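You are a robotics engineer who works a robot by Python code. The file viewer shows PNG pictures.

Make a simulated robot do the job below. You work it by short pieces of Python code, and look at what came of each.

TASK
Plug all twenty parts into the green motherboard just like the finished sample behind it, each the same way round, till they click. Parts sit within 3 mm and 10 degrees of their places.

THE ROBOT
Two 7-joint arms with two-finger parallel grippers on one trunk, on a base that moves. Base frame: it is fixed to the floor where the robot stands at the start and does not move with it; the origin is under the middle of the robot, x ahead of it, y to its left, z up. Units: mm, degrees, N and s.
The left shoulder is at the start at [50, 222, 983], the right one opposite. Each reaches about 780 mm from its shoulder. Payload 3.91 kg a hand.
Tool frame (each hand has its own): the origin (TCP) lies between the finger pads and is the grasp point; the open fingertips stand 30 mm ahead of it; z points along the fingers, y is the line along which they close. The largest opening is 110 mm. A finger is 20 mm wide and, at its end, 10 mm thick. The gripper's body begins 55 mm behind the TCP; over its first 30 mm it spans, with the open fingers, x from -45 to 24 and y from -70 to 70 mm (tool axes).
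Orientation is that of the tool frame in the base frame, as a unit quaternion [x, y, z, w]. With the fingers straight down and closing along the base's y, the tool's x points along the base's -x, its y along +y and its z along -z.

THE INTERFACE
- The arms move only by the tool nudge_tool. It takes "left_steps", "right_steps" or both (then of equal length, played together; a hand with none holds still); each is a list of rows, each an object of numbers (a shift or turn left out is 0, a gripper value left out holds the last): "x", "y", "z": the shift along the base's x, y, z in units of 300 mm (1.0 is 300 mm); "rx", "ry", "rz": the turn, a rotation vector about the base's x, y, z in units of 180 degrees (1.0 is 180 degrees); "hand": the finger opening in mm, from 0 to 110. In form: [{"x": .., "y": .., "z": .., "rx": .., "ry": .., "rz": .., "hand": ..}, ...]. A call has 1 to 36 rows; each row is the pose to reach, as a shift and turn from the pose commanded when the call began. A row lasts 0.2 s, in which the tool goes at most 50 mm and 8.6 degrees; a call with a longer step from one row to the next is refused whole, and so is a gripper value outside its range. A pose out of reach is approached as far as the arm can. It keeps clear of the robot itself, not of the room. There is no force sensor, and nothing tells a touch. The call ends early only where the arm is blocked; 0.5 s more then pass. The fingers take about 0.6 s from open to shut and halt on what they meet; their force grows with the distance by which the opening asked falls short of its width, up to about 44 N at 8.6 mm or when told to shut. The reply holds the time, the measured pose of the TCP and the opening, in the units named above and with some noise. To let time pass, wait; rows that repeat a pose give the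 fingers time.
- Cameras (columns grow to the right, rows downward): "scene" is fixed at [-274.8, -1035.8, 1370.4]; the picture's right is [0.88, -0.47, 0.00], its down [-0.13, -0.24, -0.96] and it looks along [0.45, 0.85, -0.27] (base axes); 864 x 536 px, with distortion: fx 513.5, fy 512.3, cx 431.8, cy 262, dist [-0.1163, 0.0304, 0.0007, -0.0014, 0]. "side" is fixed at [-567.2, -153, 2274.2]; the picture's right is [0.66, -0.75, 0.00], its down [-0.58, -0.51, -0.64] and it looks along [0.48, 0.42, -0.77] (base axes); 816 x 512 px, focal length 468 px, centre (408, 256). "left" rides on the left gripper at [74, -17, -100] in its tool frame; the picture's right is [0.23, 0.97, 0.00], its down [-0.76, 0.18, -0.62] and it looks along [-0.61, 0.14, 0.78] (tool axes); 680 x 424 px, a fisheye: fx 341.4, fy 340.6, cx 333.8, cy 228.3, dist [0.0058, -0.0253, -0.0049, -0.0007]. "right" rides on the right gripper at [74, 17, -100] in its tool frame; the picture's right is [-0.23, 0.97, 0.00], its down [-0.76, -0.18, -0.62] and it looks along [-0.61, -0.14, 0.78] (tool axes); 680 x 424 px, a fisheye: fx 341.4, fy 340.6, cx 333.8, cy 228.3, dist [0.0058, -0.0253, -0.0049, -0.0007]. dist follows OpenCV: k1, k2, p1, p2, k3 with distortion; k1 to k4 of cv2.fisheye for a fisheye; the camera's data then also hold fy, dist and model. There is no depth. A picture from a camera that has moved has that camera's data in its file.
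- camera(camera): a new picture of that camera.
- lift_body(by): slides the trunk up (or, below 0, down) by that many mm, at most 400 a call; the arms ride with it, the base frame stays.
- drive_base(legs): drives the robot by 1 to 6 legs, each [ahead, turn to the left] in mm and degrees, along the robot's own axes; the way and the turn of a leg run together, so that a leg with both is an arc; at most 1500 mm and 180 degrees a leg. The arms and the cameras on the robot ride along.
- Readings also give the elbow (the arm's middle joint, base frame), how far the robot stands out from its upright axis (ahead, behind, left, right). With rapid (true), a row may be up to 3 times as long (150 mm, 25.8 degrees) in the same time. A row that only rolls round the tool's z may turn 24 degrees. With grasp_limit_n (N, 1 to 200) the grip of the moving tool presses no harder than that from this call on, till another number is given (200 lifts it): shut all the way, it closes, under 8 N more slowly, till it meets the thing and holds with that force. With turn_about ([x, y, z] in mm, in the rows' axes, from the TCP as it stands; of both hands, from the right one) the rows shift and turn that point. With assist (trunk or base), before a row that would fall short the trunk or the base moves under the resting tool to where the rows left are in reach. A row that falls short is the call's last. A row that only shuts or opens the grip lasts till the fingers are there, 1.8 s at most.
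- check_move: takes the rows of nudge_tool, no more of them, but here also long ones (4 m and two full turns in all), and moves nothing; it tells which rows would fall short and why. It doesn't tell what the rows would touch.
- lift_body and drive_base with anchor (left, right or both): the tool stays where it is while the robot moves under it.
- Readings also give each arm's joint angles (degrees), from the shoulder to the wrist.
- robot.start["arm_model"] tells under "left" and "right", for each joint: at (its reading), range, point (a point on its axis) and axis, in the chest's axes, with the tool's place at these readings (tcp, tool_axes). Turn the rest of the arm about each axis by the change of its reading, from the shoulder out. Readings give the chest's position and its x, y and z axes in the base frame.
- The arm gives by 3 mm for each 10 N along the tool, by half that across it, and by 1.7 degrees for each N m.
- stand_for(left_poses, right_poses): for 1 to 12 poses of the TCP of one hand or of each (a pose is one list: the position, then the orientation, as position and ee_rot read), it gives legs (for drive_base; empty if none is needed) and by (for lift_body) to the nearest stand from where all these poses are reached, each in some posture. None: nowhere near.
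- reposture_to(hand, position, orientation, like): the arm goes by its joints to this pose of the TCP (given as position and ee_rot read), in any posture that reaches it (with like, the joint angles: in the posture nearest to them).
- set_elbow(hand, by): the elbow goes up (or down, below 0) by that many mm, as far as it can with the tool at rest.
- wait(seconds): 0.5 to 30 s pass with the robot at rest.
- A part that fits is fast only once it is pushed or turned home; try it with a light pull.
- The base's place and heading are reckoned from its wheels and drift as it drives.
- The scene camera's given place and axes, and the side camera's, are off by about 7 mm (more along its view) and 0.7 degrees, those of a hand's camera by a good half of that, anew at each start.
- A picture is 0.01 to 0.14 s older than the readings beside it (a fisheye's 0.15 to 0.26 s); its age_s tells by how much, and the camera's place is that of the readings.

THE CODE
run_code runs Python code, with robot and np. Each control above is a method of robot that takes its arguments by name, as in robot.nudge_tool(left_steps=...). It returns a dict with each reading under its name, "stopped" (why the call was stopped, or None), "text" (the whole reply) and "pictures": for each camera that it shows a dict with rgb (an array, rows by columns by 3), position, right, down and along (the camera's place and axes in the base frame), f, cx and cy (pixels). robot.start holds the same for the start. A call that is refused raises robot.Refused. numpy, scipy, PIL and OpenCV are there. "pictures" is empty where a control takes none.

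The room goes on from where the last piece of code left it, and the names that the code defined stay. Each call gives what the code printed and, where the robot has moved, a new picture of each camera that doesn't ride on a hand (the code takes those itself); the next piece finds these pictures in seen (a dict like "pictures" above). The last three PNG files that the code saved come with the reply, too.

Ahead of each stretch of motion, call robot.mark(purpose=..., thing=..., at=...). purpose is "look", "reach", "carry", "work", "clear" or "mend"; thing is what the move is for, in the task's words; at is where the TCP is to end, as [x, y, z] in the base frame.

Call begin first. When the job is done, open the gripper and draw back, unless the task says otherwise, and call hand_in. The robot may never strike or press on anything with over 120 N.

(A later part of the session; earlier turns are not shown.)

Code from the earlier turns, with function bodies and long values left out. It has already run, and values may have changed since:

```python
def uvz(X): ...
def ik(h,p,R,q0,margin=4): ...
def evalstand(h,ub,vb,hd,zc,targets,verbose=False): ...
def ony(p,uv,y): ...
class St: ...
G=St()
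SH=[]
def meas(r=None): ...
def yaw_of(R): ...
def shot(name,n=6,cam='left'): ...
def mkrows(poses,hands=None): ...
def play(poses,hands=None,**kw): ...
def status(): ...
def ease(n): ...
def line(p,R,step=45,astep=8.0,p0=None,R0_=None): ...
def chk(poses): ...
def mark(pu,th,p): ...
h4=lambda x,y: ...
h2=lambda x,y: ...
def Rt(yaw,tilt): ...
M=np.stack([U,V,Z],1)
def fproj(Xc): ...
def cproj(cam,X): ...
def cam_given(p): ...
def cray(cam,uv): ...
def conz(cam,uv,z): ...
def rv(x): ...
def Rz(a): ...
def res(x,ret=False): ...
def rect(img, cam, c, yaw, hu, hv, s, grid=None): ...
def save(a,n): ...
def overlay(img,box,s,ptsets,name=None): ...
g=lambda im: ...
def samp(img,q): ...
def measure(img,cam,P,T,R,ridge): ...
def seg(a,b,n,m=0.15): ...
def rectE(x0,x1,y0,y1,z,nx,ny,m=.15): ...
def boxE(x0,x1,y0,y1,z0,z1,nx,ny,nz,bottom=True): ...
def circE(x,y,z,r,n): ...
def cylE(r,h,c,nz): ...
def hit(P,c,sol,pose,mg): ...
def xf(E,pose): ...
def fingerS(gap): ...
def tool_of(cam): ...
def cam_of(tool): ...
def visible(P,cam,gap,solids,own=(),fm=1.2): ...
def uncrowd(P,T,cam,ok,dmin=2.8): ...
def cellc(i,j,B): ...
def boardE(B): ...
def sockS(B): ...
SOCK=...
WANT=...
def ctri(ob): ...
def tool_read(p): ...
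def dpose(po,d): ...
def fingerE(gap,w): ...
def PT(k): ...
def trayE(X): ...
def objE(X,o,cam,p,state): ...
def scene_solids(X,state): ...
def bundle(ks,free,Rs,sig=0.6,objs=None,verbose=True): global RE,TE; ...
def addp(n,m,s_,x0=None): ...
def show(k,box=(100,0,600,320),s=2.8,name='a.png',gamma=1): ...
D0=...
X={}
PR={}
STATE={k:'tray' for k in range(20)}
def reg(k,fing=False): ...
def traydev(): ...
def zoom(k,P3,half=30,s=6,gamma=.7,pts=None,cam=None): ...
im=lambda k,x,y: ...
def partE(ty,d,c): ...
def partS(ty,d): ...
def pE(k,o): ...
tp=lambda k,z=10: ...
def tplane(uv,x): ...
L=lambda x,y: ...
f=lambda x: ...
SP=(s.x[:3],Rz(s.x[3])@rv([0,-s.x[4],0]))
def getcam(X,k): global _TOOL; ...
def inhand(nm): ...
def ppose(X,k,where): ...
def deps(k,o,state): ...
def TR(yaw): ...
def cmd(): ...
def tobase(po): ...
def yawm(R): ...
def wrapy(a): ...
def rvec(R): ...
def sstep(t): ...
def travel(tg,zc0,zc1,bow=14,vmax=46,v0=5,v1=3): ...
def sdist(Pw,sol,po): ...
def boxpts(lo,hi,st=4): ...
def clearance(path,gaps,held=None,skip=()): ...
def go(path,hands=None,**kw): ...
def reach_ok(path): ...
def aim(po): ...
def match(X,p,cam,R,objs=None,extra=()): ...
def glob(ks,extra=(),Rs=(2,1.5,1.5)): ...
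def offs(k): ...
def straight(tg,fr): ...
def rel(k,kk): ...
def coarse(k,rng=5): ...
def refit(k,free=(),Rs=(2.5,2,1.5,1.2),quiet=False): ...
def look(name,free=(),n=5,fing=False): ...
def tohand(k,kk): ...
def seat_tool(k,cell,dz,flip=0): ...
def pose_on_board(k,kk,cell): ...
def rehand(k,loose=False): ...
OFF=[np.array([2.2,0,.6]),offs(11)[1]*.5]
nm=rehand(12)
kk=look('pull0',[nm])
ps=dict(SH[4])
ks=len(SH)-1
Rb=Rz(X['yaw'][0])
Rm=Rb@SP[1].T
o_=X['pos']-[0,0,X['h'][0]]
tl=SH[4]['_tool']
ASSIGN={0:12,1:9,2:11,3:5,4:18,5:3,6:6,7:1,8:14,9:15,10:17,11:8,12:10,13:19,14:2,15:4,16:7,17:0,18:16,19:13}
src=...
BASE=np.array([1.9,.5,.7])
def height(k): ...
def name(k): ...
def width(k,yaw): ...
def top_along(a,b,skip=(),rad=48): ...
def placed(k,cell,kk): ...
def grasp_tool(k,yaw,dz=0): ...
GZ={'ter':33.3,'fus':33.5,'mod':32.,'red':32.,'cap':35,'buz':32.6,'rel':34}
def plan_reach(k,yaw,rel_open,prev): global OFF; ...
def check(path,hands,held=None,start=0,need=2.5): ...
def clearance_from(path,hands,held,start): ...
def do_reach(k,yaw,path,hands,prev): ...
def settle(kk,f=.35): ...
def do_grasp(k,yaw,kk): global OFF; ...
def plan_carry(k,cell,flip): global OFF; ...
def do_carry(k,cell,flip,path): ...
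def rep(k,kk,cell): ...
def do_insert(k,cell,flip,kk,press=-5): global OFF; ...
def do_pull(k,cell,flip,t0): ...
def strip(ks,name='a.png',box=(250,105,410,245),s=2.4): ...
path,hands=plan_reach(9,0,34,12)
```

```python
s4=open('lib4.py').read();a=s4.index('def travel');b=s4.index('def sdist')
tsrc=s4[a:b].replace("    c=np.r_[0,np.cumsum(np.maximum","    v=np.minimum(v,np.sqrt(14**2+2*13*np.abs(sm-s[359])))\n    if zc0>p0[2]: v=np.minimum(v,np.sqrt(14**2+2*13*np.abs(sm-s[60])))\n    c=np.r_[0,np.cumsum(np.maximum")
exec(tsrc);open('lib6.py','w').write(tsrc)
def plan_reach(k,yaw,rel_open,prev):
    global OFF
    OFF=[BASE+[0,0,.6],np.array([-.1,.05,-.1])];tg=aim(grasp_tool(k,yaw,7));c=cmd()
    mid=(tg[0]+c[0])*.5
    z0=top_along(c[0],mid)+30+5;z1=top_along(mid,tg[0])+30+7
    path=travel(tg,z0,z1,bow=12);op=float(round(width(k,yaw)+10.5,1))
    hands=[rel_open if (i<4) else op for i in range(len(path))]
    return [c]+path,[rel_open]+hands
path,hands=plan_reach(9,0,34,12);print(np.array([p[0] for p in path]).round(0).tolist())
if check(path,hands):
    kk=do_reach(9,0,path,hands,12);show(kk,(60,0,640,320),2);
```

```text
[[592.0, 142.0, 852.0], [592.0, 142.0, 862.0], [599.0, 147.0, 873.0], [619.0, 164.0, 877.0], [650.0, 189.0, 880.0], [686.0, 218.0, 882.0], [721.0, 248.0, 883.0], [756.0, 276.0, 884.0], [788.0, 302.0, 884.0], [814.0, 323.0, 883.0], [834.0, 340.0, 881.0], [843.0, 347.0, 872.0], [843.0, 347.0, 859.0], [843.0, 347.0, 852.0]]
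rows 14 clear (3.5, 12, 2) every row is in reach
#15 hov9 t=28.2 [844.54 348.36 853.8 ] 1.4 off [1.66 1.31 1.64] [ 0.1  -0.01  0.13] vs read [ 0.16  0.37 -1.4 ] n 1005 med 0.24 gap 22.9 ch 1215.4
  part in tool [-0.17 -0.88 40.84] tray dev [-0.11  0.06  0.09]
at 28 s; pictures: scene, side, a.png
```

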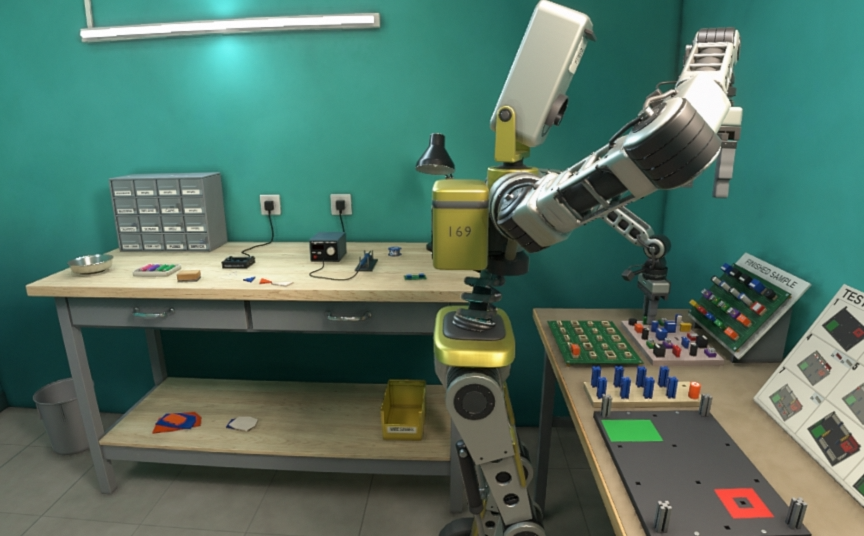

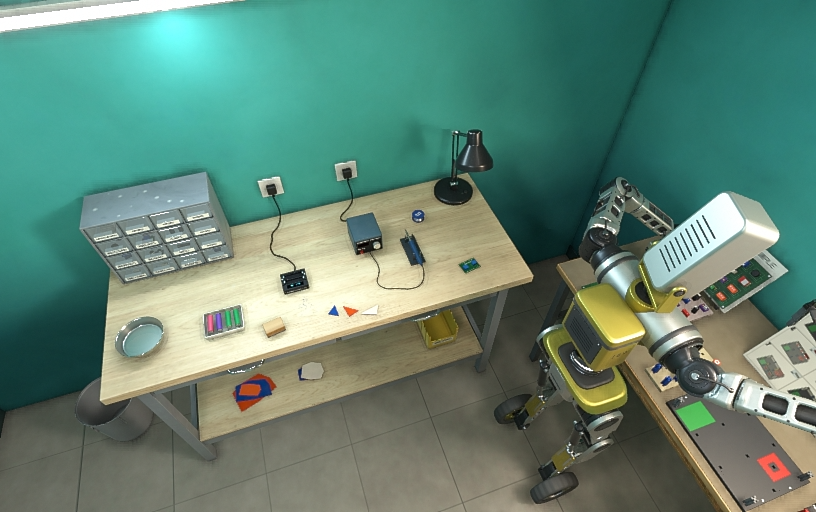

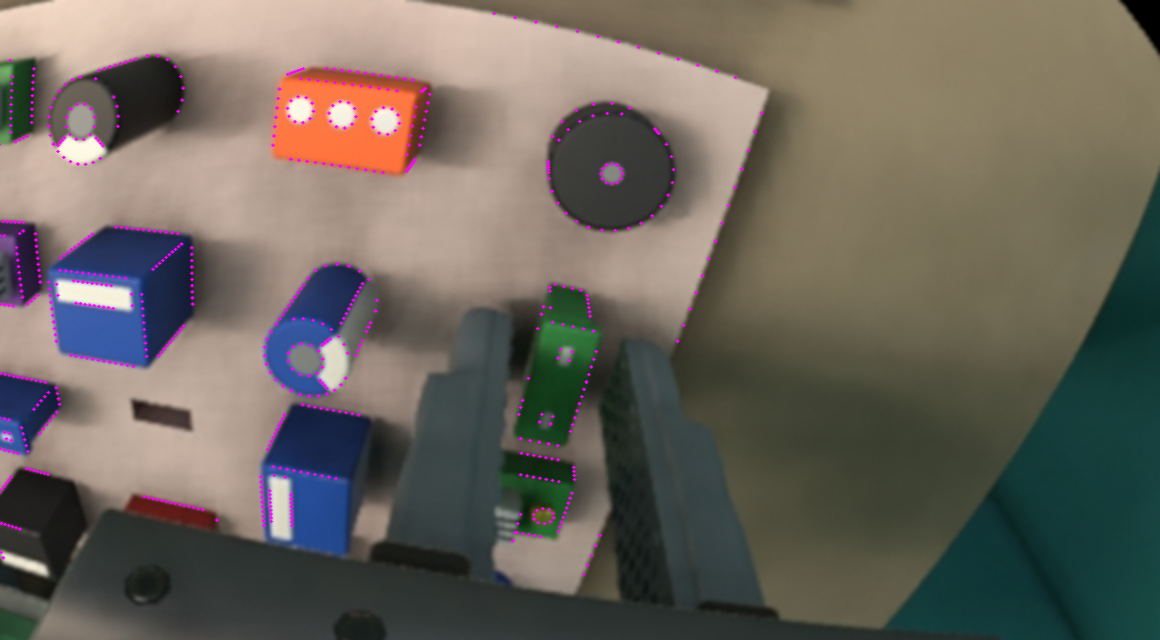

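```python
kk=do_grasp(9,0,kk);strip([kk],s=5)
path=plan_carry(9,1,180);print(np.array([np.r_[p[0],yawm(p[1])] for p in path]).round(0).tolist());ok=check(path,[12]*40,9,start=3)
```

```text
#16 grip9 t=29.4 [844.6  347.31 846.29] 0.9 off [1.57 0.71 0.91] [-0.21 -0.13 -0.23] vs read [-0.02  0.11 -0.01] n 886 med 0.26 gap 11.0 ch 1215.4
  rel [-0.62  0.28 33.33] in hand [-0.74  0.08 33.29  0.09  0.12 -0.05] w 11.7
[[843.0, 347.0, 849.0, 1.0], [843.0, 347.0, 857.0, 1.0], [843.0, 347.0, 878.0, 1.0], [838.0, 343.0, 890.0, 3.0], [817.0, 331.0, 892.0, 10.0], [795.0, 317.0, 891.0, 18.0], [773.0, 303.0, 891.0, 26.0], [751.0, 289.0, 889.0, 34.0], [728.0, 276.0, 888.0, 42.0], [706.0, 262.0, 886.0, 50.0], [684.0, 248.0, 884.0, 58.0], [662.0, 234.0, 882.0, 66.0], [639.0, 220.0, 879.0, 74.0], [618.0, 207.0, 876.0, 82.0], [602.0, 197.0, 873.0, 88.0], [592.0, 191.0, 869.0, 91.0], [592.0, 191.0, 863.0, 91.0]]
rows 17 clear (21.4, 3, 3) every row is in reach
at 29 s; pictures: scene, side, a.png
```

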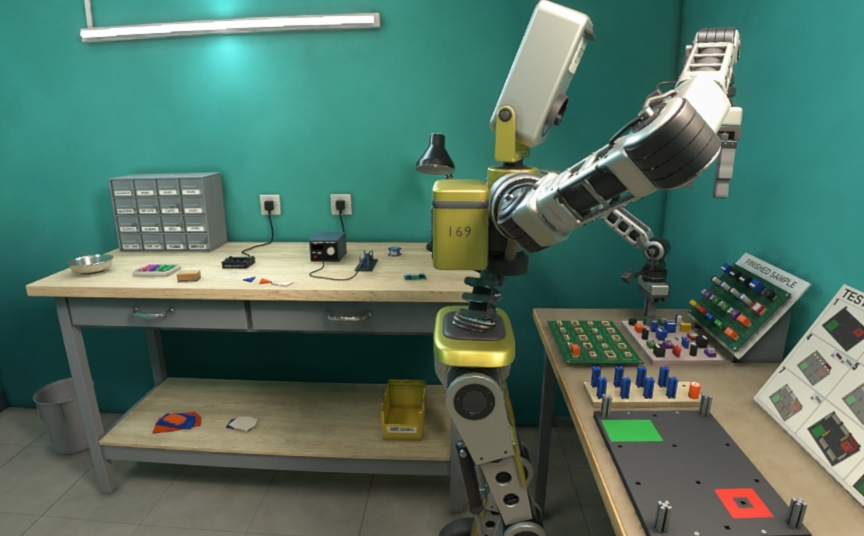

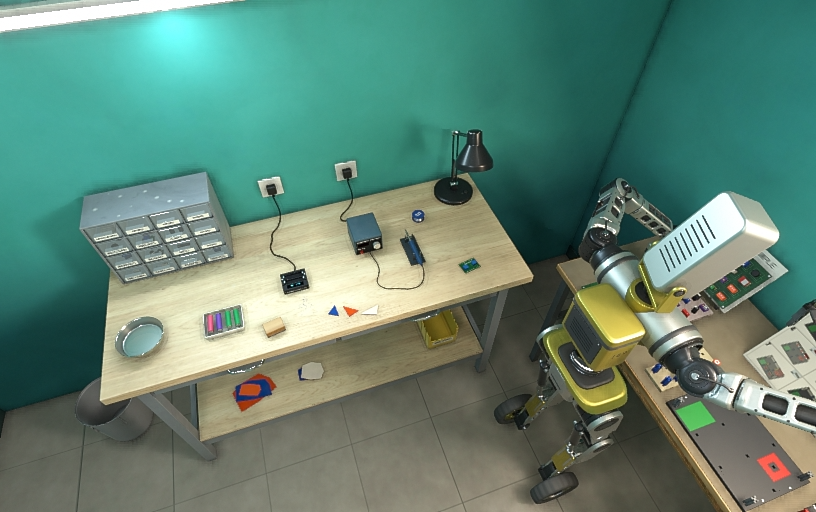

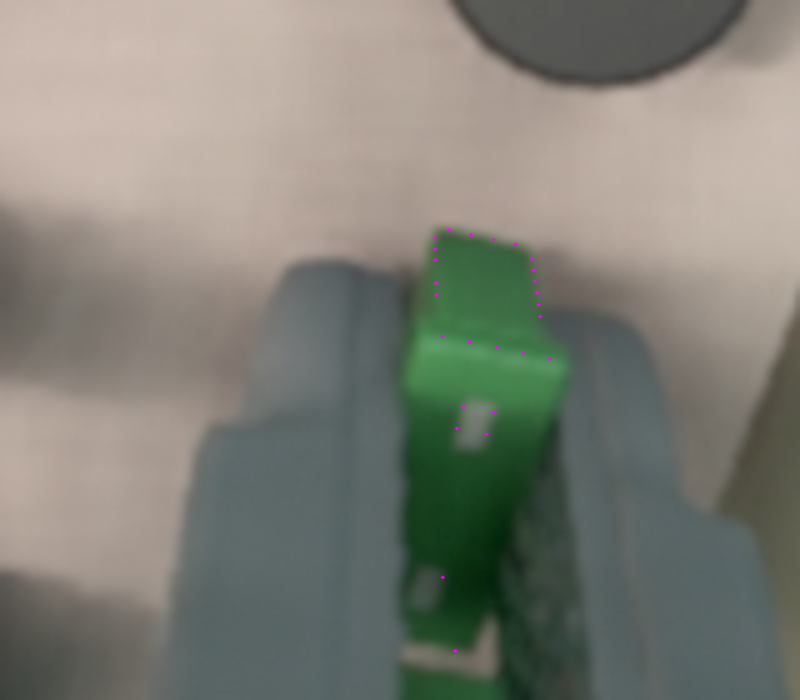

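```python
kk=do_carry(9,1,180,path);show(kk,(60,0,640,320),2,gamma=.8);
```

```text
#17 hovS1 t=33.2 [593.81 189.11 864.36] 91.0 off [ 1.67 -2.07  1.75] [ 0.07 -0.23 -0.22] vs read [ 3.59 -1.73  0.06] n 883 med 0.18 gap 11.0 ch 1220.1
  on board [-0.16 -2.45 14.06] [ 0.02 -0.42 -0.08] hand [-0.75  0.11 33.28  0.14  0.14 -0.08] n 25
at 33 s; pictures: scene, side, a.png
```

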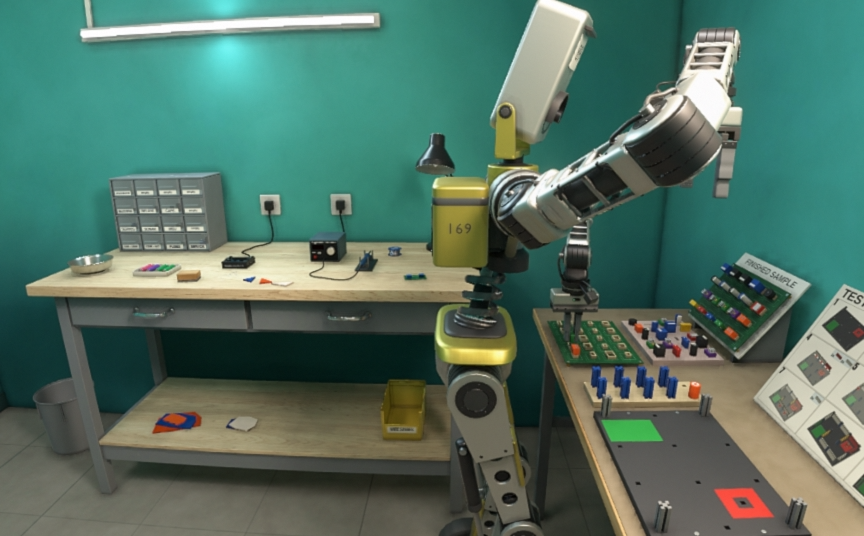

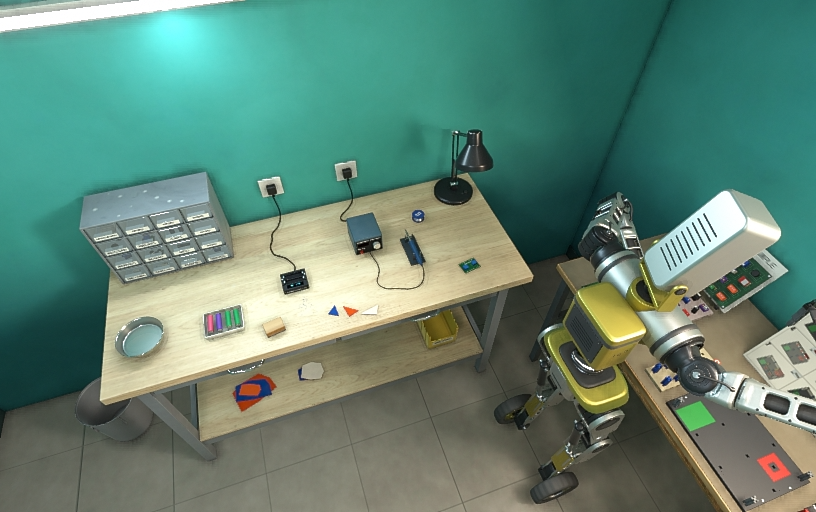

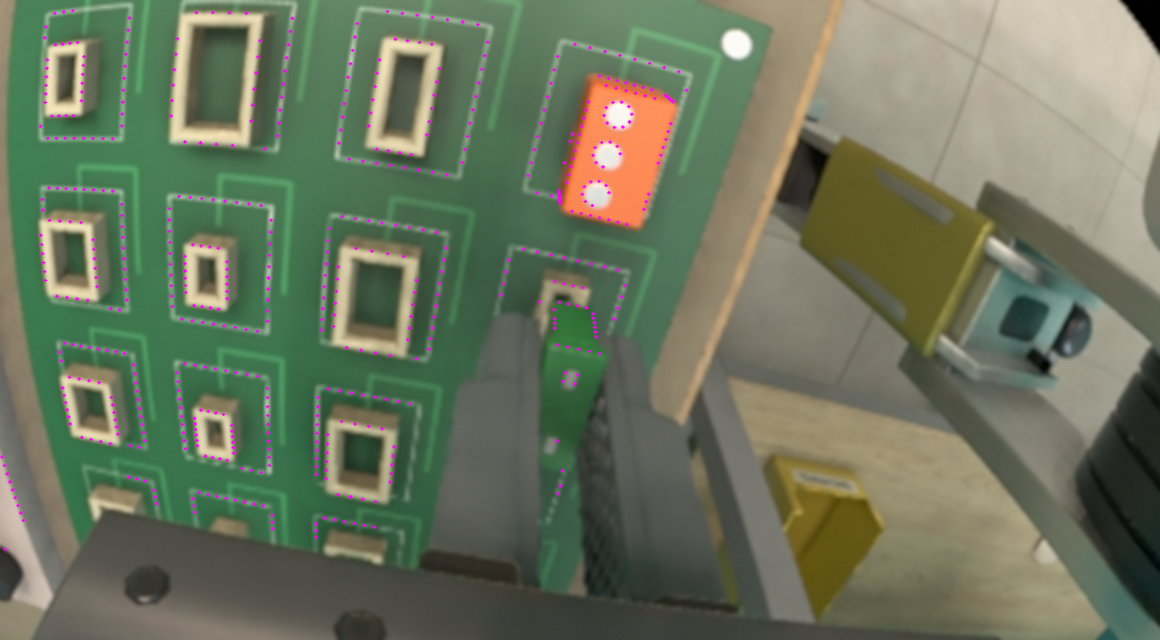

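```python
k0=kk;kk,t=do_insert(9,1,180,kk)
if t[2]<1.8: kk,ok=do_pull(9,1,180,t)
strip(range(k0+1,kk+1))
```

```text
#18 mouth1 t=33.8 [593.67 191.47 861.31] 90.9 off [ 1.34 -1.5   1.83] [ 0.16 -0.32 -0.3 ] vs read [ 2.45 -1.37  0.91] n 834 med 0.16 gap 11.0 ch 1220.1
  on board [-0.3  -0.08 11.03] [-0.05 -0.36 -0.13] hand [-0.78  0.1  33.26  0.17  0.16 -0.12] n 26
#19 press1 t=35.1 [594.31 191.07 850.82] 91.0 off [ 1.68 -1.77  6.68] [ 0.32 -0.24 -0.25] vs read [ 2.69 -1.31  0.62] n 730 med 0.16 gap 11.0 ch 1221.6
  on board [ 0.26 -0.41  0.55] [ 0.06 -0.25 -0.06] hand [-0.8   0.1  33.25  0.2   0.16 -0.13] n 26
#20 pull1 t=35.7 [594.44 191.22 850.95] 91.3 off [ 1.81 -1.6  -1.12] [ 0.11 -0.04  0.07] vs read [ 2.74 -1.21  0.55] n 714 med 0.16 gap 11.0 ch 1219.5
  on board [ 0.28 -0.39  0.69] [-0.14 -0.08  0.25] hand [-0.8   0.09 33.24  0.23  0.16 -0.14] n 26
  rose by 0.13 HOLDS
at 36 s; pictures: scene, side, a.png
```

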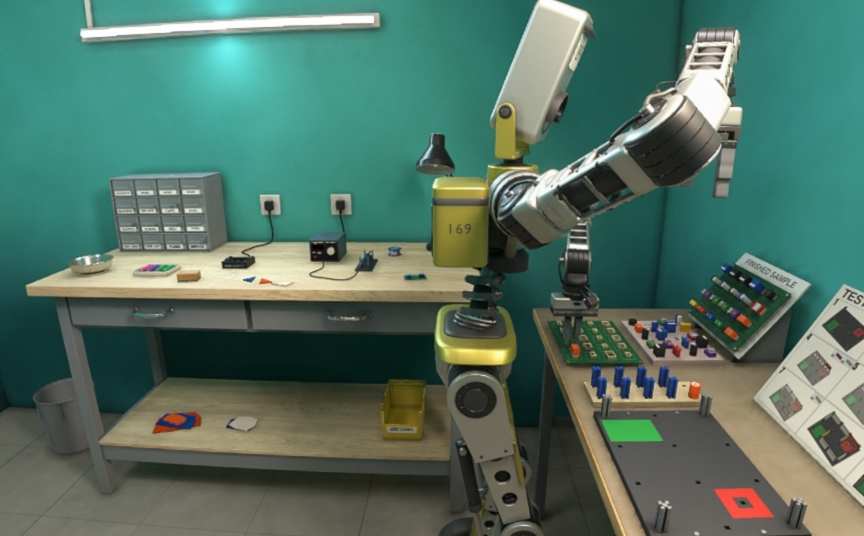

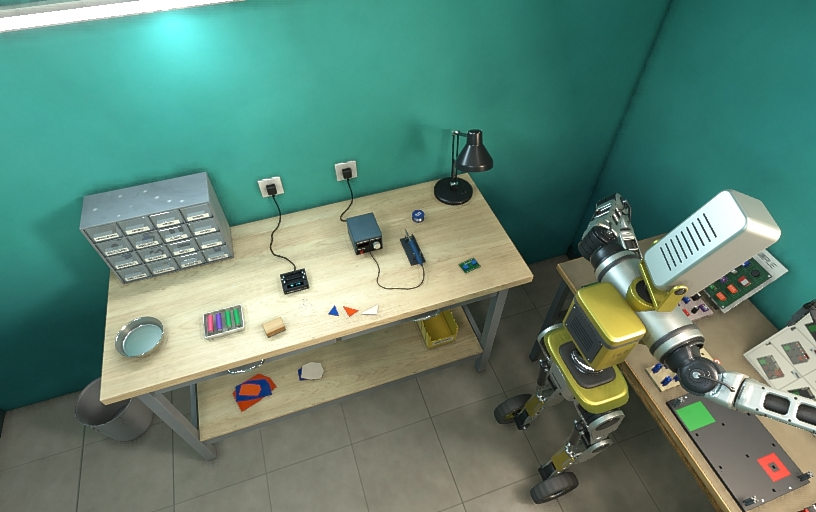

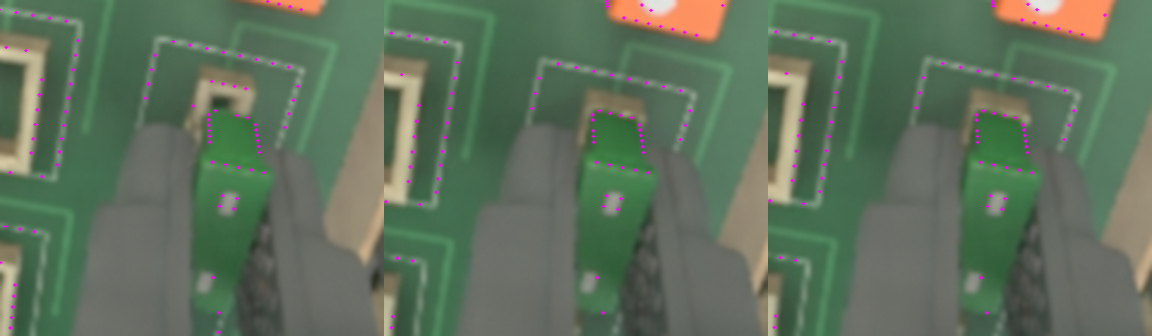

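```python
placed(9,1,kk)
for k in range(5): PR['c%d'%k][1][:3]=1.0
glob([1,2,3,5,7,9,15,17],Rs=(1.5,1.5))
for k in D0: print(k,X['d_'+k])
def local(p,kinds,prior,yaw=None):
    num=prior*0.15;den=.15
    for k,s_ in enumerate(SH):
        if 'off' in s_ and s_['name'].startswith(kinds):
            d=np.linalg.norm(uvz(s_['cp'])[:2]-p[:2]);w=np.exp(-.5*(d/90)**2)
            if yaw is not None: w*=.4+.6*np.exp(-.5*((wrapy(yaw_of(s_['cR']))-wrapy(yaw))/50)**2)
            num=num+w*s_['off'][0];den+=w
    return num/den
def plan_reach(k,yaw,rel_open,prev):
    global OFF
    g=grasp_tool(k,yaw,7);OFF=[local(g[0],('hov',),BASE+[0,0,.8],yaw),np.array([-.05,0,-.1])];tg=aim(g);c=cmd()
    mid=(tg[0]+c[0])*.5
    z0=top_along(c[0],mid)+30+6;z1=top_along(mid,tg[0])+30+7
    path=travel(tg,z0,z1,bow=12);op=float(round(width(k,yaw)+10.5,1))
    hands=[rel_open if (i<4) else op for i in range(len(path))]
    return [c]+path,[rel_open]+hands
def plan_carry(k,cell,flip):
    global OFF
    g=seat_tool(k,cell,13,flip);OFF=[local(g[0],('hov',),BASE+[0,0,.8],yawm(g[1])),np.array([-.05,0,-.1])];tg=aim(g);c=cmd();hz=X[STATE[k]][2]
    mid=(c[0]+tg[0])/2
    z0=top_along(c[0],mid)+hz+9+5;z1=max(top_along(mid,tg[0],rad=42)+hz+9+4,tg[0][2]+6)
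    return [(c[0]+[0,0,3.5],c[1])]+travel(tg,z0,z1,bow=12,v0=7)
def settle(kk,f=.35):
    o=offs(kk);b=local(uvz(SH[kk]['cp']),('grip','mouth','at'),BASE,yaw_of(SH[kk]['cR']));return [o[0]+(b-o[0])*[f,f,.5],o[1]*.6]
def do_insert(k,cell,flip,kk,press=-5):
    global OFF
    assert SH[kk]['med']<.3
    t,r,a=pose_on_board(k,kk,cell);st=lambda dz:aim(seat_tool(k,cell,dz,flip))
    OFF=settle(kk,.35);pre=[st(10)]
    for it in range(3):
        if np.hypot(t[0],t[1])<(1.0 if it==0 else 1.3): break
        go([st(10.3)]);nm=rehand(k);kk=look('mouth%d'%cell,[nm]);t,r,a=rep(k,kk,cell);OFF=settle(kk,.15);pre=[]
    mark('work',name(k),M@seat_tool(k,cell,1,flip)[0])
    go(pre+[st(7.5),st(4.5),st(0.5),st(press+1.5),st(press)]);nm=rehand(k);kk=look('press%d'%cell,[nm]);t,r,a=rep(k,kk,cell)
    return kk,t
def do_pull(k,cell,flip,t0):
    global OFF
    OFF[0][2]=.9
    go([aim(seat_tool(k,cell,t0[2]+2.3,flip))]);nm=rehand(k);kk=look('pull%d'%cell,[nm]);t,r,a=rep(k,kk,cell)
    dz=SH[kk]['_tool'][0][2]-SH[kk-1]['_tool'][0][2];ok=t[2]<1.8 and dz<.5
    print('  rose by %.2f'%dz,'HOLDS' if ok else 'LOOSE?');return kk,ok
path,hands=plan_reach(11,90,21,9);print(np.array([p[0] for p in path]).round(0).tolist());check(path,hands)
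```

```text
fit {1: (1019, 0.11), 2: (1176, 0.13), 3: (1446, 0.17), 5: (1237, 0.15), 7: (1227, 0.18), 9: (476, 0.13), 15: (993, 0.22), 17: (892, 0.16)}
pos [658.17 243.8  817.18] [0.35 0.37 0.38]
yaw [1.17] [0.06]
tg [868.22 248.03 812.82   1.18] [0.36 0.36 0.38 0.07]
he_t [ 72.03 -20.31 -97.91] [0.11 0.11 0.15]
he_r [0.29 0.5  0.04] [0.05 0.04 0.04]
fw [9.55 9.51 0.2 ] [0.07 0.06 0.04]
1 [-0.27  0.56 -0.47 -0.04 -0.02  0.33]; 2 [-0.87 -0.37  0.26 -0.05  0.09 -0.18]; 3 [-1.89 -0.29 -0.64 -0.08  0.04 -0.06]; 5 [ 0.53  0.38  0.03 -0.07  0.   -0.05]; 7 [ 0.42  0.92 -0.39  0.01  0.03 -0.09]; 9 [-0.19 -0.33  2.23  0.01 -0.07 -0.07]; 15 [-0.9   0.   -1.04 -0.09  0.02 -0.07]; 17 [ 2.96 -1.93  0.32  0.03 -0.08  0.03]; 
rel [21.25 25.25 25.03 -8.57 -3.23 10.15]
fus [11.69 28.74 20.82  8.36 27.16  3.    8.    1.14]
ter [15.64 25.59 16.7   2.05  8.01  2.54  0.59]
mod [19.84 27.78  8.92 -8.16  2.67  2.72  5.98 -1.12 10.86  9.06]
red [ 21.85  29.53   8.86   9.03 -13.47   1.97   4.23]
cap [17.6  17.   26.99  3.63  0.61 48.1   0.39 50.04]
buz [23.42 23.   12.89  1.99  0.48]
[[593.0, 193.0, 852.0], [593.0, 193.0, 862.0], [595.0, 193.0, 877.0], [616.0, 193.0, 881.0], [650.0, 194.0, 883.0], [694.0, 195.0, 884.0], [739.0, 196.0, 885.0], [782.0, 197.0, 884.0], [821.0, 198.0, 883.0], [852.0, 199.0, 882.0], [878.0, 199.0, 879.0], [888.0, 199.0, 870.0], [888.0, 199.0, 858.0], [888.0, 199.0, 851.0]]
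rows 14 clear (1.8, 9, 2) every row is in reach
at 36 s; pictures: scene, side
```

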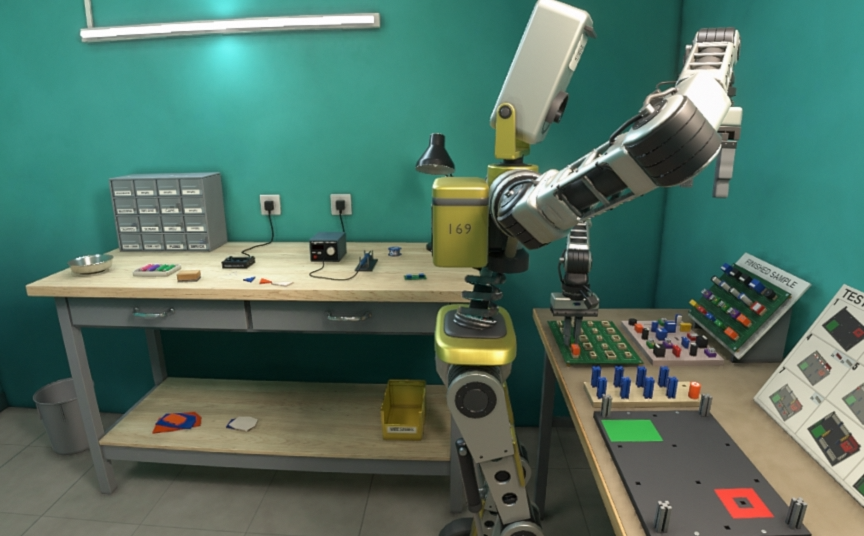

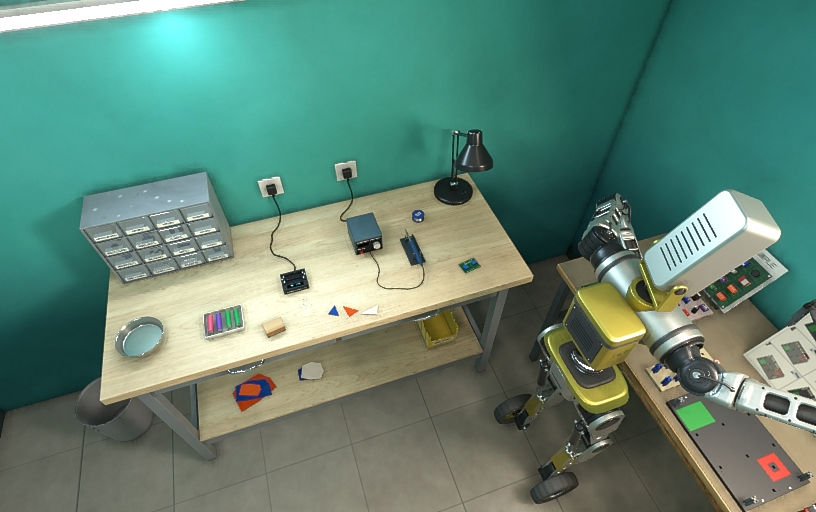

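```python
def refresh():
    for k,s_ in enumerate(SH):
        if 'off' in s_:
            if s_['name'].startswith(('hov','grip','mouth','at')):
                bundle([k],['c%d'%k],(2.5,2,1.5),objs=['board','tray']+[o for o,w in s_['state'].items() if not(isinstance(w,str) and w[0]=='h')],verbose=False);s_['off']=offs(k)
refresh();BASE=np.array([1.1,.6,.7])
path,hands=plan_reach(11,90,23,9)
if check(path,hands):
    k0=do_reach(11,90,path,hands,9);kk=do_grasp(11,90,k0);strip([k0,kk],s=3.5)
    path=plan_carry(11,2,0);ok=check(path,[12]*40,11,start=3)
```

```text
rows 14 clear (3.7, 9, 2) every row is in reach
#21 hov11 t=39.1 [891.56 198.3  854.74] 91.3 off [ 2.29 -0.81  3.08] [0.   0.2  0.01] vs read [ 1.31 -1.32  2.34] n 1163 med 0.26 gap 22.8 ch 1219.3
  part in tool [-0.12  0.03 41.92] tray dev [ 0.13 -0.04  0.21]
#22 grip11 t=40.3 [891.77 197.41 844.92] 91.3 off [ 2.29 -1.27  0.52] [0.04 0.24 0.15] vs read [ 2.71 -1.27 -1.68] n 1106 med 0.28 gap 11.0 ch 1219.3
  rel [-1.05  0.25 32.1 ] in hand [-1.05  0.07 32.09  0.12  0.05 -0.06] w 11.7
rows 14 clear (16.0, 2, 3) every row is in reach
at 40 s; pictures: scene, side, a.png
```

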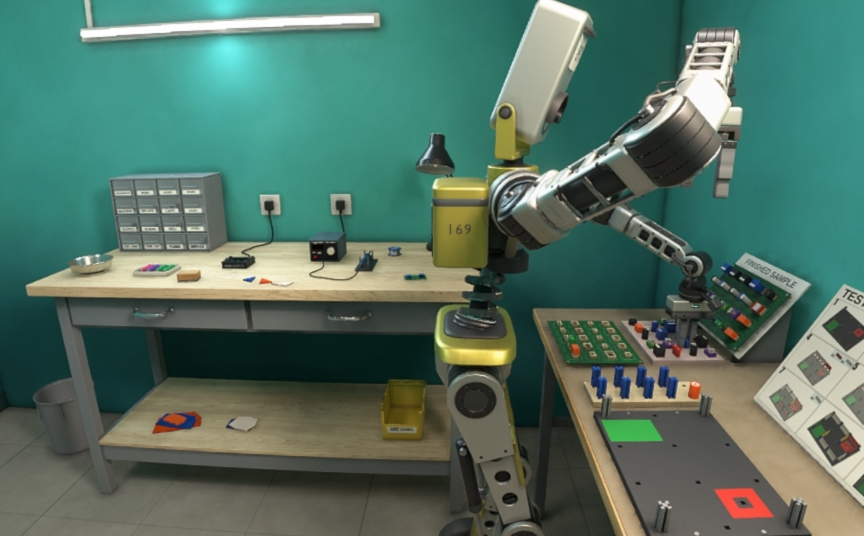

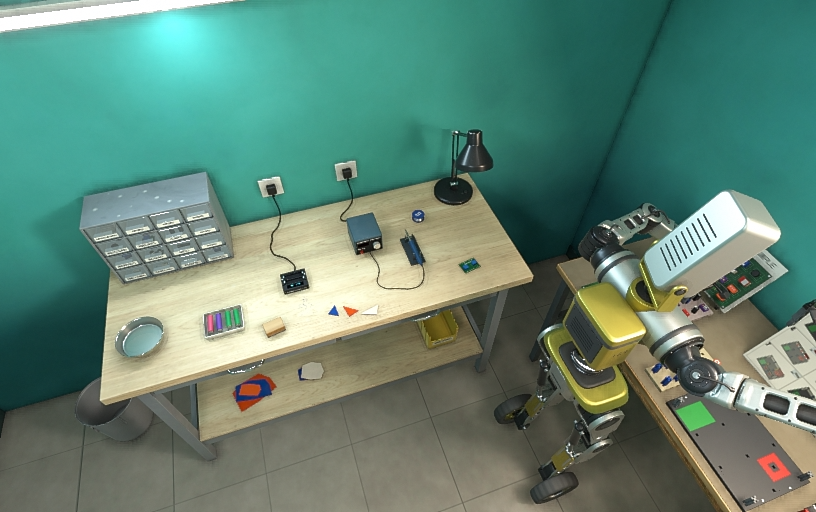

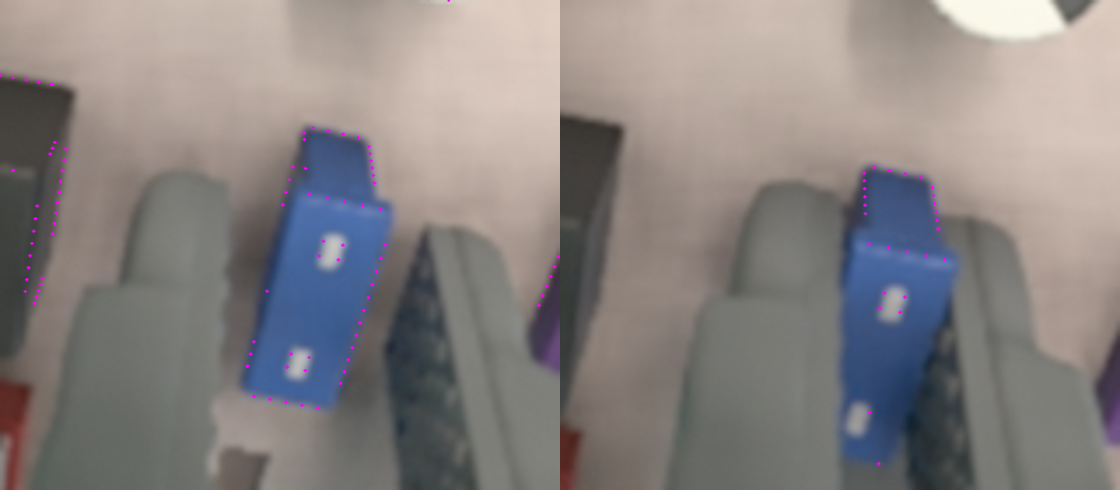

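```python
def settle(kk,f=.3):
    o=offs(kk);b=local(uvz(SH[kk]['cp']),('grip','mouth','at'),BASE,yaw_of(SH[kk]['cR']));b[2]=.7;return [o[0]+(b-o[0])*[f,f,.7],o[1]*.6]
def place(k,cell,flip,path):
    k0=do_carry(k,cell,flip,path);kk,t=do_insert(k,cell,flip,k0);ok=False
    if t[2]<1.8: kk,ok=do_pull(k,cell,flip,t)
    if ok: placed(k,cell,kk)
    strip([k0,kk],s=3);return ok
place(11,2,0,path)
```

```text
#23 hovS2 t=43.5 [592.39 241.87 863.15] 91.3 off [ 1.08 -1.03  2.51] [-0.1  -0.06  0.1 ] vs read [-0.12 -2.03  2.05] n 751 med 0.13 gap 11.0 ch 1217.3
  on board [ 0.17  0.39 13.86] [-0.11 -0.21  0.24] hand [-1.01  0.06 32.1   0.15  0.06 -0.1 ] n 27
#24 press2 t=44.8 [592.38 240.99 850.22] 90.8 off [ 1.15 -1.46  7.19] [-0.08 -0.16 -0.25] vs read [ 1.36 -1.32 -0.98] n 651 med 0.13 gap 11.0 ch 1218.1
  on board [ 0.19 -0.43  0.96] [-0.08 -0.32 -0.27] hand [-1.05  0.06 32.07  0.19  0.06 -0.14] n 25
#25 pull2 t=45.4 [592.57 241.2  850.44] 90.8 off [ 1.35 -1.2  -1.18] [-0.33  0.14 -0.19] vs read [ 1.4  -1.43 -1.16] n 666 med 0.13 gap 11.0 ch 1218.6
  on board [ 0.22 -0.38  1.19] [-0.33 -0.05 -0.2 ] hand [-1.02  0.06 32.06  0.23  0.06 -0.18] n 27
  rose by 0.22 HOLDS
at 45 s; pictures: scene, side, a.png
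```

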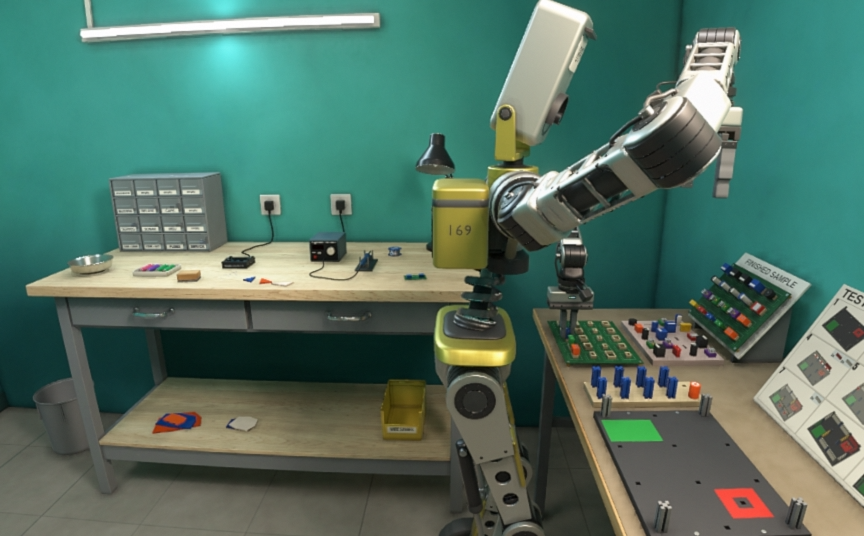

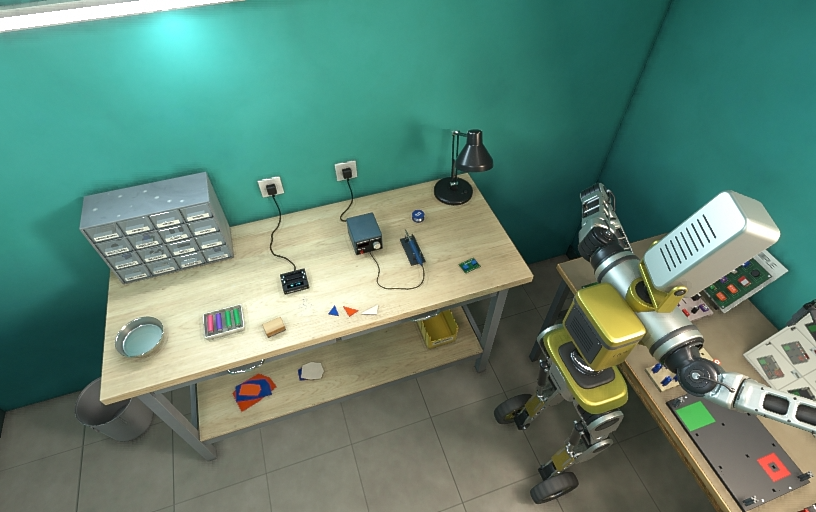

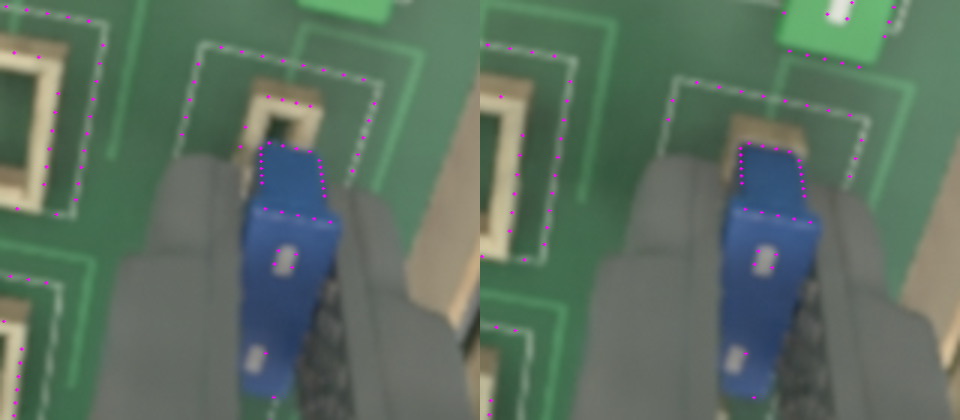

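```python
def do_grasp(k,yaw,kk):
    global OFF
    assert SH[kk]['med']<.36
    OFF=settle(kk);a=aim(grasp_tool(k,yaw));w=width(k,yaw)
    go([aim(grasp_tool(k,yaw,2.5)),a,a],[None,None,0])
    kk=look('grip%d'%k,['t%d'%k]);t,R=rel(k,kk);nm=tohand(k,kk);SH[kk]['state'][k]=nm
    bundle([kk],[nm],(2,1.5,1.2),objs=[k],verbose=False);print('  rel',t,'in hand',X[nm],'w',round(w,1))
    assert abs(SH[kk]['gap']-w)<3.5 and SH[kk]['med']<.36
    return kk
def pick(k,yaw,prev):
    ro=float(round(G.r['left_finger_gap']+11.5,1));path,hands=plan_reach(k,yaw,ro,prev);assert check(path,hands)
    k0=do_reach(k,yaw,path,hands,prev);return do_grasp(k,yaw,k0)
def cycle(k,yaw,cell,flip,prev):
    assert PT(k)[0]==SOCK[cell//5][cell%5] and PT(k)[1]==WANT[cell//5][cell%5] and (flip==0 or PT(k)[0] in('fus','buz'))
    kg=pick(k,yaw,prev)
    path=plan_carry(k,cell,flip);assert check(path,[G.r['left_finger_gap']+1]*40,k,start=3)
    ok=place(k,cell,flip,path);n=len(SH)-1;strip([kg,kg+1,n],s=2.4);return ok
cycle(5,90,3,0,11)
```

```text
rows 14 clear (4.0, 11, 2) every row is in reach
#26 hov5 t=49.0 [848.05 148.52 853.3 ] 91.3 off [1.85 0.25 2.51] [-0.08  0.01 -0.02] vs read [ 2.81 -1.54  0.2 ] n 860 med 0.23 gap 22.6 ch 1220.9
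  part in tool [ 0.97 -0.32 40.48] tray dev [ 0.1  -0.05  0.1 ]
#27 grip5 t=50.2 [849.01 147.36 846.57] 91.3 off [ 2.42 -0.04  1.49] [-0.08 -0.04  0.11] vs read [ 2.76 -0.63 -0.43] n 758 med 0.22 gap 10.6 ch 1220.9
  rel [-0.04  0.35 33.75] in hand [ 0.02  0.11 33.75  0.12 -0.04 -0.03] w 11.7
rows 14 clear (12.4, 11, 8) every row is in reach
#28 hovS3 t=53.4 [592.82 292.98 864.37] 91.4 off [ 2.59 -0.66  2.53] [-0.26 -0.11  0.11] vs read [ 1.92 -0.59  0.37] n 610 med 0.12 gap 10.6 ch 1219.8
  on board [ 1.6   0.32 13.44] [-0.15 -0.27  0.27] hand [ 0.06  0.14 33.75  0.16 -0.07 -0.08] n 26
#29 mouth3 t=54.1 [592.54 290.38 861.26] 90.8 off [ 3.25 -2.83  1.28] [ 0.07 -0.11 -0.24] vs read [ 0.84 -2.26 -0.54] n 619 med 0.13 gap 10.6 ch 1219.8
  on board [ 1.23 -1.98 10.34] [ 0.32 -0.23 -0.26] hand [ 0.03  0.14 33.73  0.19 -0.09 -0.13] n 26
#30 mouth3 t=54.8 [590.61 293.26 862.4 ] 91.0 off [ 2.43 -1.89  2.05] [ 0.12 -0.14 -0.17] vs read [ 0.72 -2.38  0.6 ] n 617 med 0.12 gap 10.6 ch 1219.8
  on board [-0.59  0.81 11.48] [ 0.17 -0.3   0.06] hand [ 0.07  0.11 33.73  0.22 -0.09 -0.21] n 27
#31 press3 t=56.0 [591.01 292.21 851.56] 91.0 off [ 2.17 -2.19  6.75] [ 0.19 -0.39 -0.08] vs read [ 0.71 -1.58 -0.04] n 574 med 0.12 gap 10.6 ch 1218.9
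  on board [-0.03 -0.18  0.67] [ 0.21 -0.59  0.11] hand [ 0.03  0.07 33.71  0.27 -0.1  -0.3 ] n 27
#32 pull3 t=56.6 [591.09 292.4  851.7 ] 91.0 off [ 2.3  -1.96 -1.26] [-0.07 -0.25 -0.  ] vs read [ 0.72 -1.67 -0.  ] n 571 med 0.11 gap 10.6 ch 1216.5
  on board [-0.07 -0.18  0.81] [-0.04 -0.49  0.12] hand [ 0.05  0.1  33.71  0.32 -0.11 -0.33] n 25
  rose by 0.14 HOLDS
at 57 s; pictures: scene, side, a.png
```

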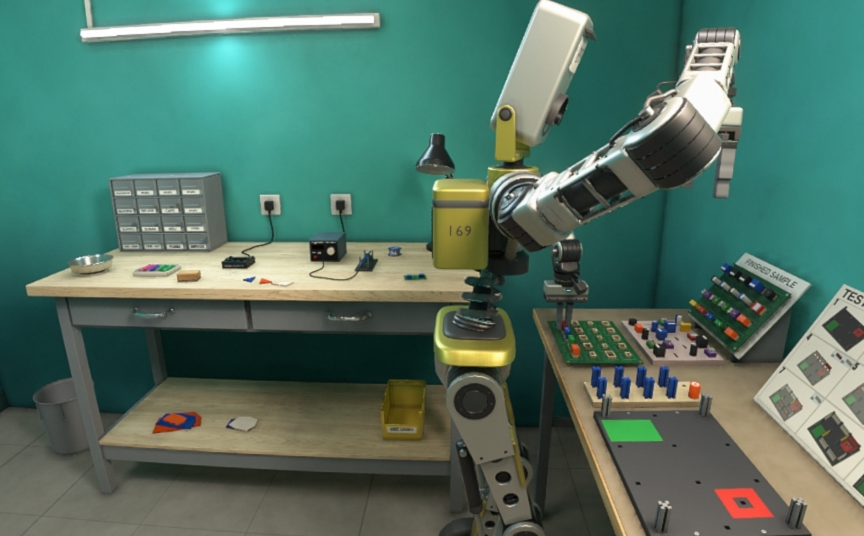

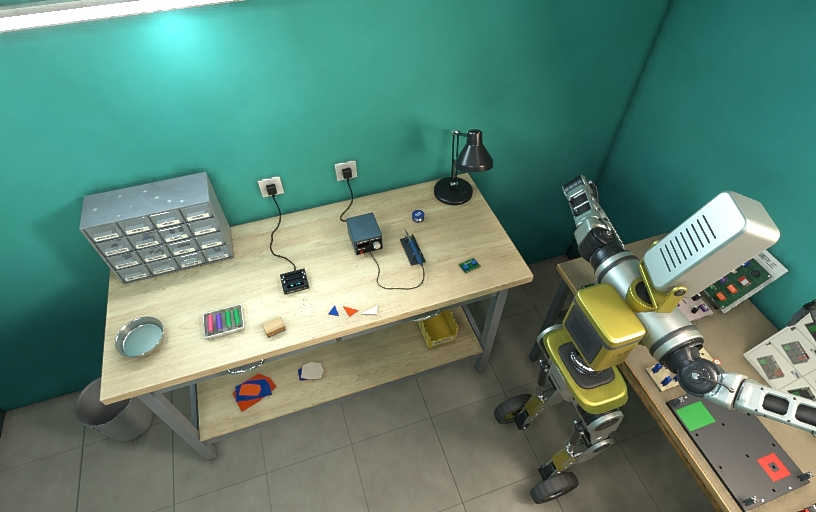

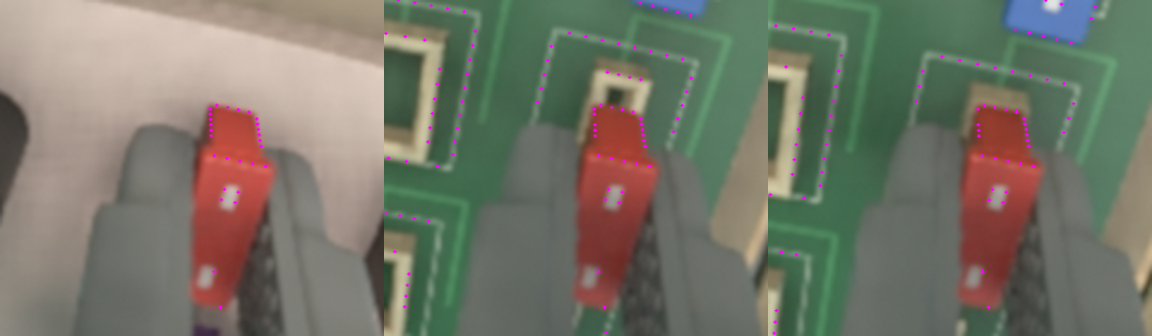

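```python
def do_insert(k,cell,flip,kk,press=-5):
    global OFF
    assert SH[kk]['med']<.36
    t,r,a=pose_on_board(k,kk,cell);st=lambda dz:aim(seat_tool(k,cell,dz,flip))
    OFF=settle(kk,.35);pre=[st(10)]
    for it in range(3):
        if np.hypot(t[0],t[1])<(1.0 if it==0 else 1.4): break
        go([st(10.3)]);nm=rehand(k);kk=look('mouth%d'%cell,[nm]);t,r,a=rep(k,kk,cell);o=offs(kk);OFF=[.3*OFF[0]+.7*o[0],.5*OFF[1]+.4*o[1]];OFF[0][2]=1.;pre=[]
    mark('work',name(k),M@seat_tool(k,cell,1,flip)[0])
    go(pre+[st(7.5),st(4.5),st(0.5),st(press+1.5),st(press)]);nm=rehand(k);kk=look('press%d'%cell,[nm]);t,r,a=rep(k,kk,cell)
    return kk,t
cycle(18,0,4,180,5)
```

```text
rows 17 clear (4.6, 5, 2) every row is in reach
#33 hov18 t=60.9 [931.12 299.6  853.72] 1.0 off [-0.18  0.11  2.24] [-0.26 -0.01 -0.24] vs read [0.16 0.38 1.82] n 649 med 0.19 gap 21.5 ch 1220.8
  part in tool [-1.96 -0.12 40.9 ] tray dev [-0.1  -0.01  0.18]
#34 grip18 t=62.0 [933.82 299.3  845.89] 1.1 off [0.99 0.22 0.73] [-0.31 -0.08 -0.2 ] vs read [0.96 1.51 0.29] n 638 med 0.19 gap 10.6 ch 1220.8
  rel [ 0.73  0.18 33.07] in hand [ 0.75  0.09 33.06  0.08  0.05 -0.01] w 11.7
rows 17 clear (11.4, 8, 3) every row is in reach
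#35 hovS4 t=65.8 [589.31 344.58 863.9 ] 91.1 off [0.88 0.57 2.97] [-0.09  0.06 -0.21] vs read [ 0.07 -2.23  2.3 ] n 419 med 0.12 gap 10.6 ch 1217.2
  on board [-0.96  1.29 13.66] [-0.07 -0.05 -0.09] hand [ 0.87  0.15 33.06  0.11  0.04 -0.03] n 24
#36 mouth4 t=66.2 [590.2  344.27 861.5 ] 91.0 off [1.38 0.65 2.34] [-0.08  0.08 -0.26] vs read [0.52 0.33 1.9 ] n 418 med 0.11 gap 10.6 ch 1217.2
  on board [-0.07  0.98 11.27] [-0.06 -0.07 -0.11] hand [ 0.85  0.15 33.04  0.12  0.03 -0.05] n 24
#37 press4 t=67.4 [590.4  342.41 851.1 ] 91.0 off [ 1.54 -0.51  6.87] [ 0.24  0.1  -0.26] vs read [ 1.5  -2.45 -0.6 ] n 402 med 0.12 gap 10.6 ch 1217.4
  on board [ 0.08 -0.66  0.88] [ 0.29 -0.08 -0.09] hand [ 0.82  0.17 33.03  0.12  0.01 -0.06] n 28
#38 pull4 t=68.0 [590.44 342.54 851.16] 91.1 off [ 1.57 -0.36 -1.33] [ 0.07  0.2  -0.22] vs read [ 1.46 -2.38 -0.64] n 403 med 0.12 gap 10.6 ch 1217.9
  on board [ 0.06 -0.62  0.96] [ 0.15  0.02 -0.05] hand [ 0.8   0.17 33.02  0.12 -0.02 -0.06] n 28
  rose by 0.07 HOLDS
at 68 s; pictures: scene, side, a.png
```

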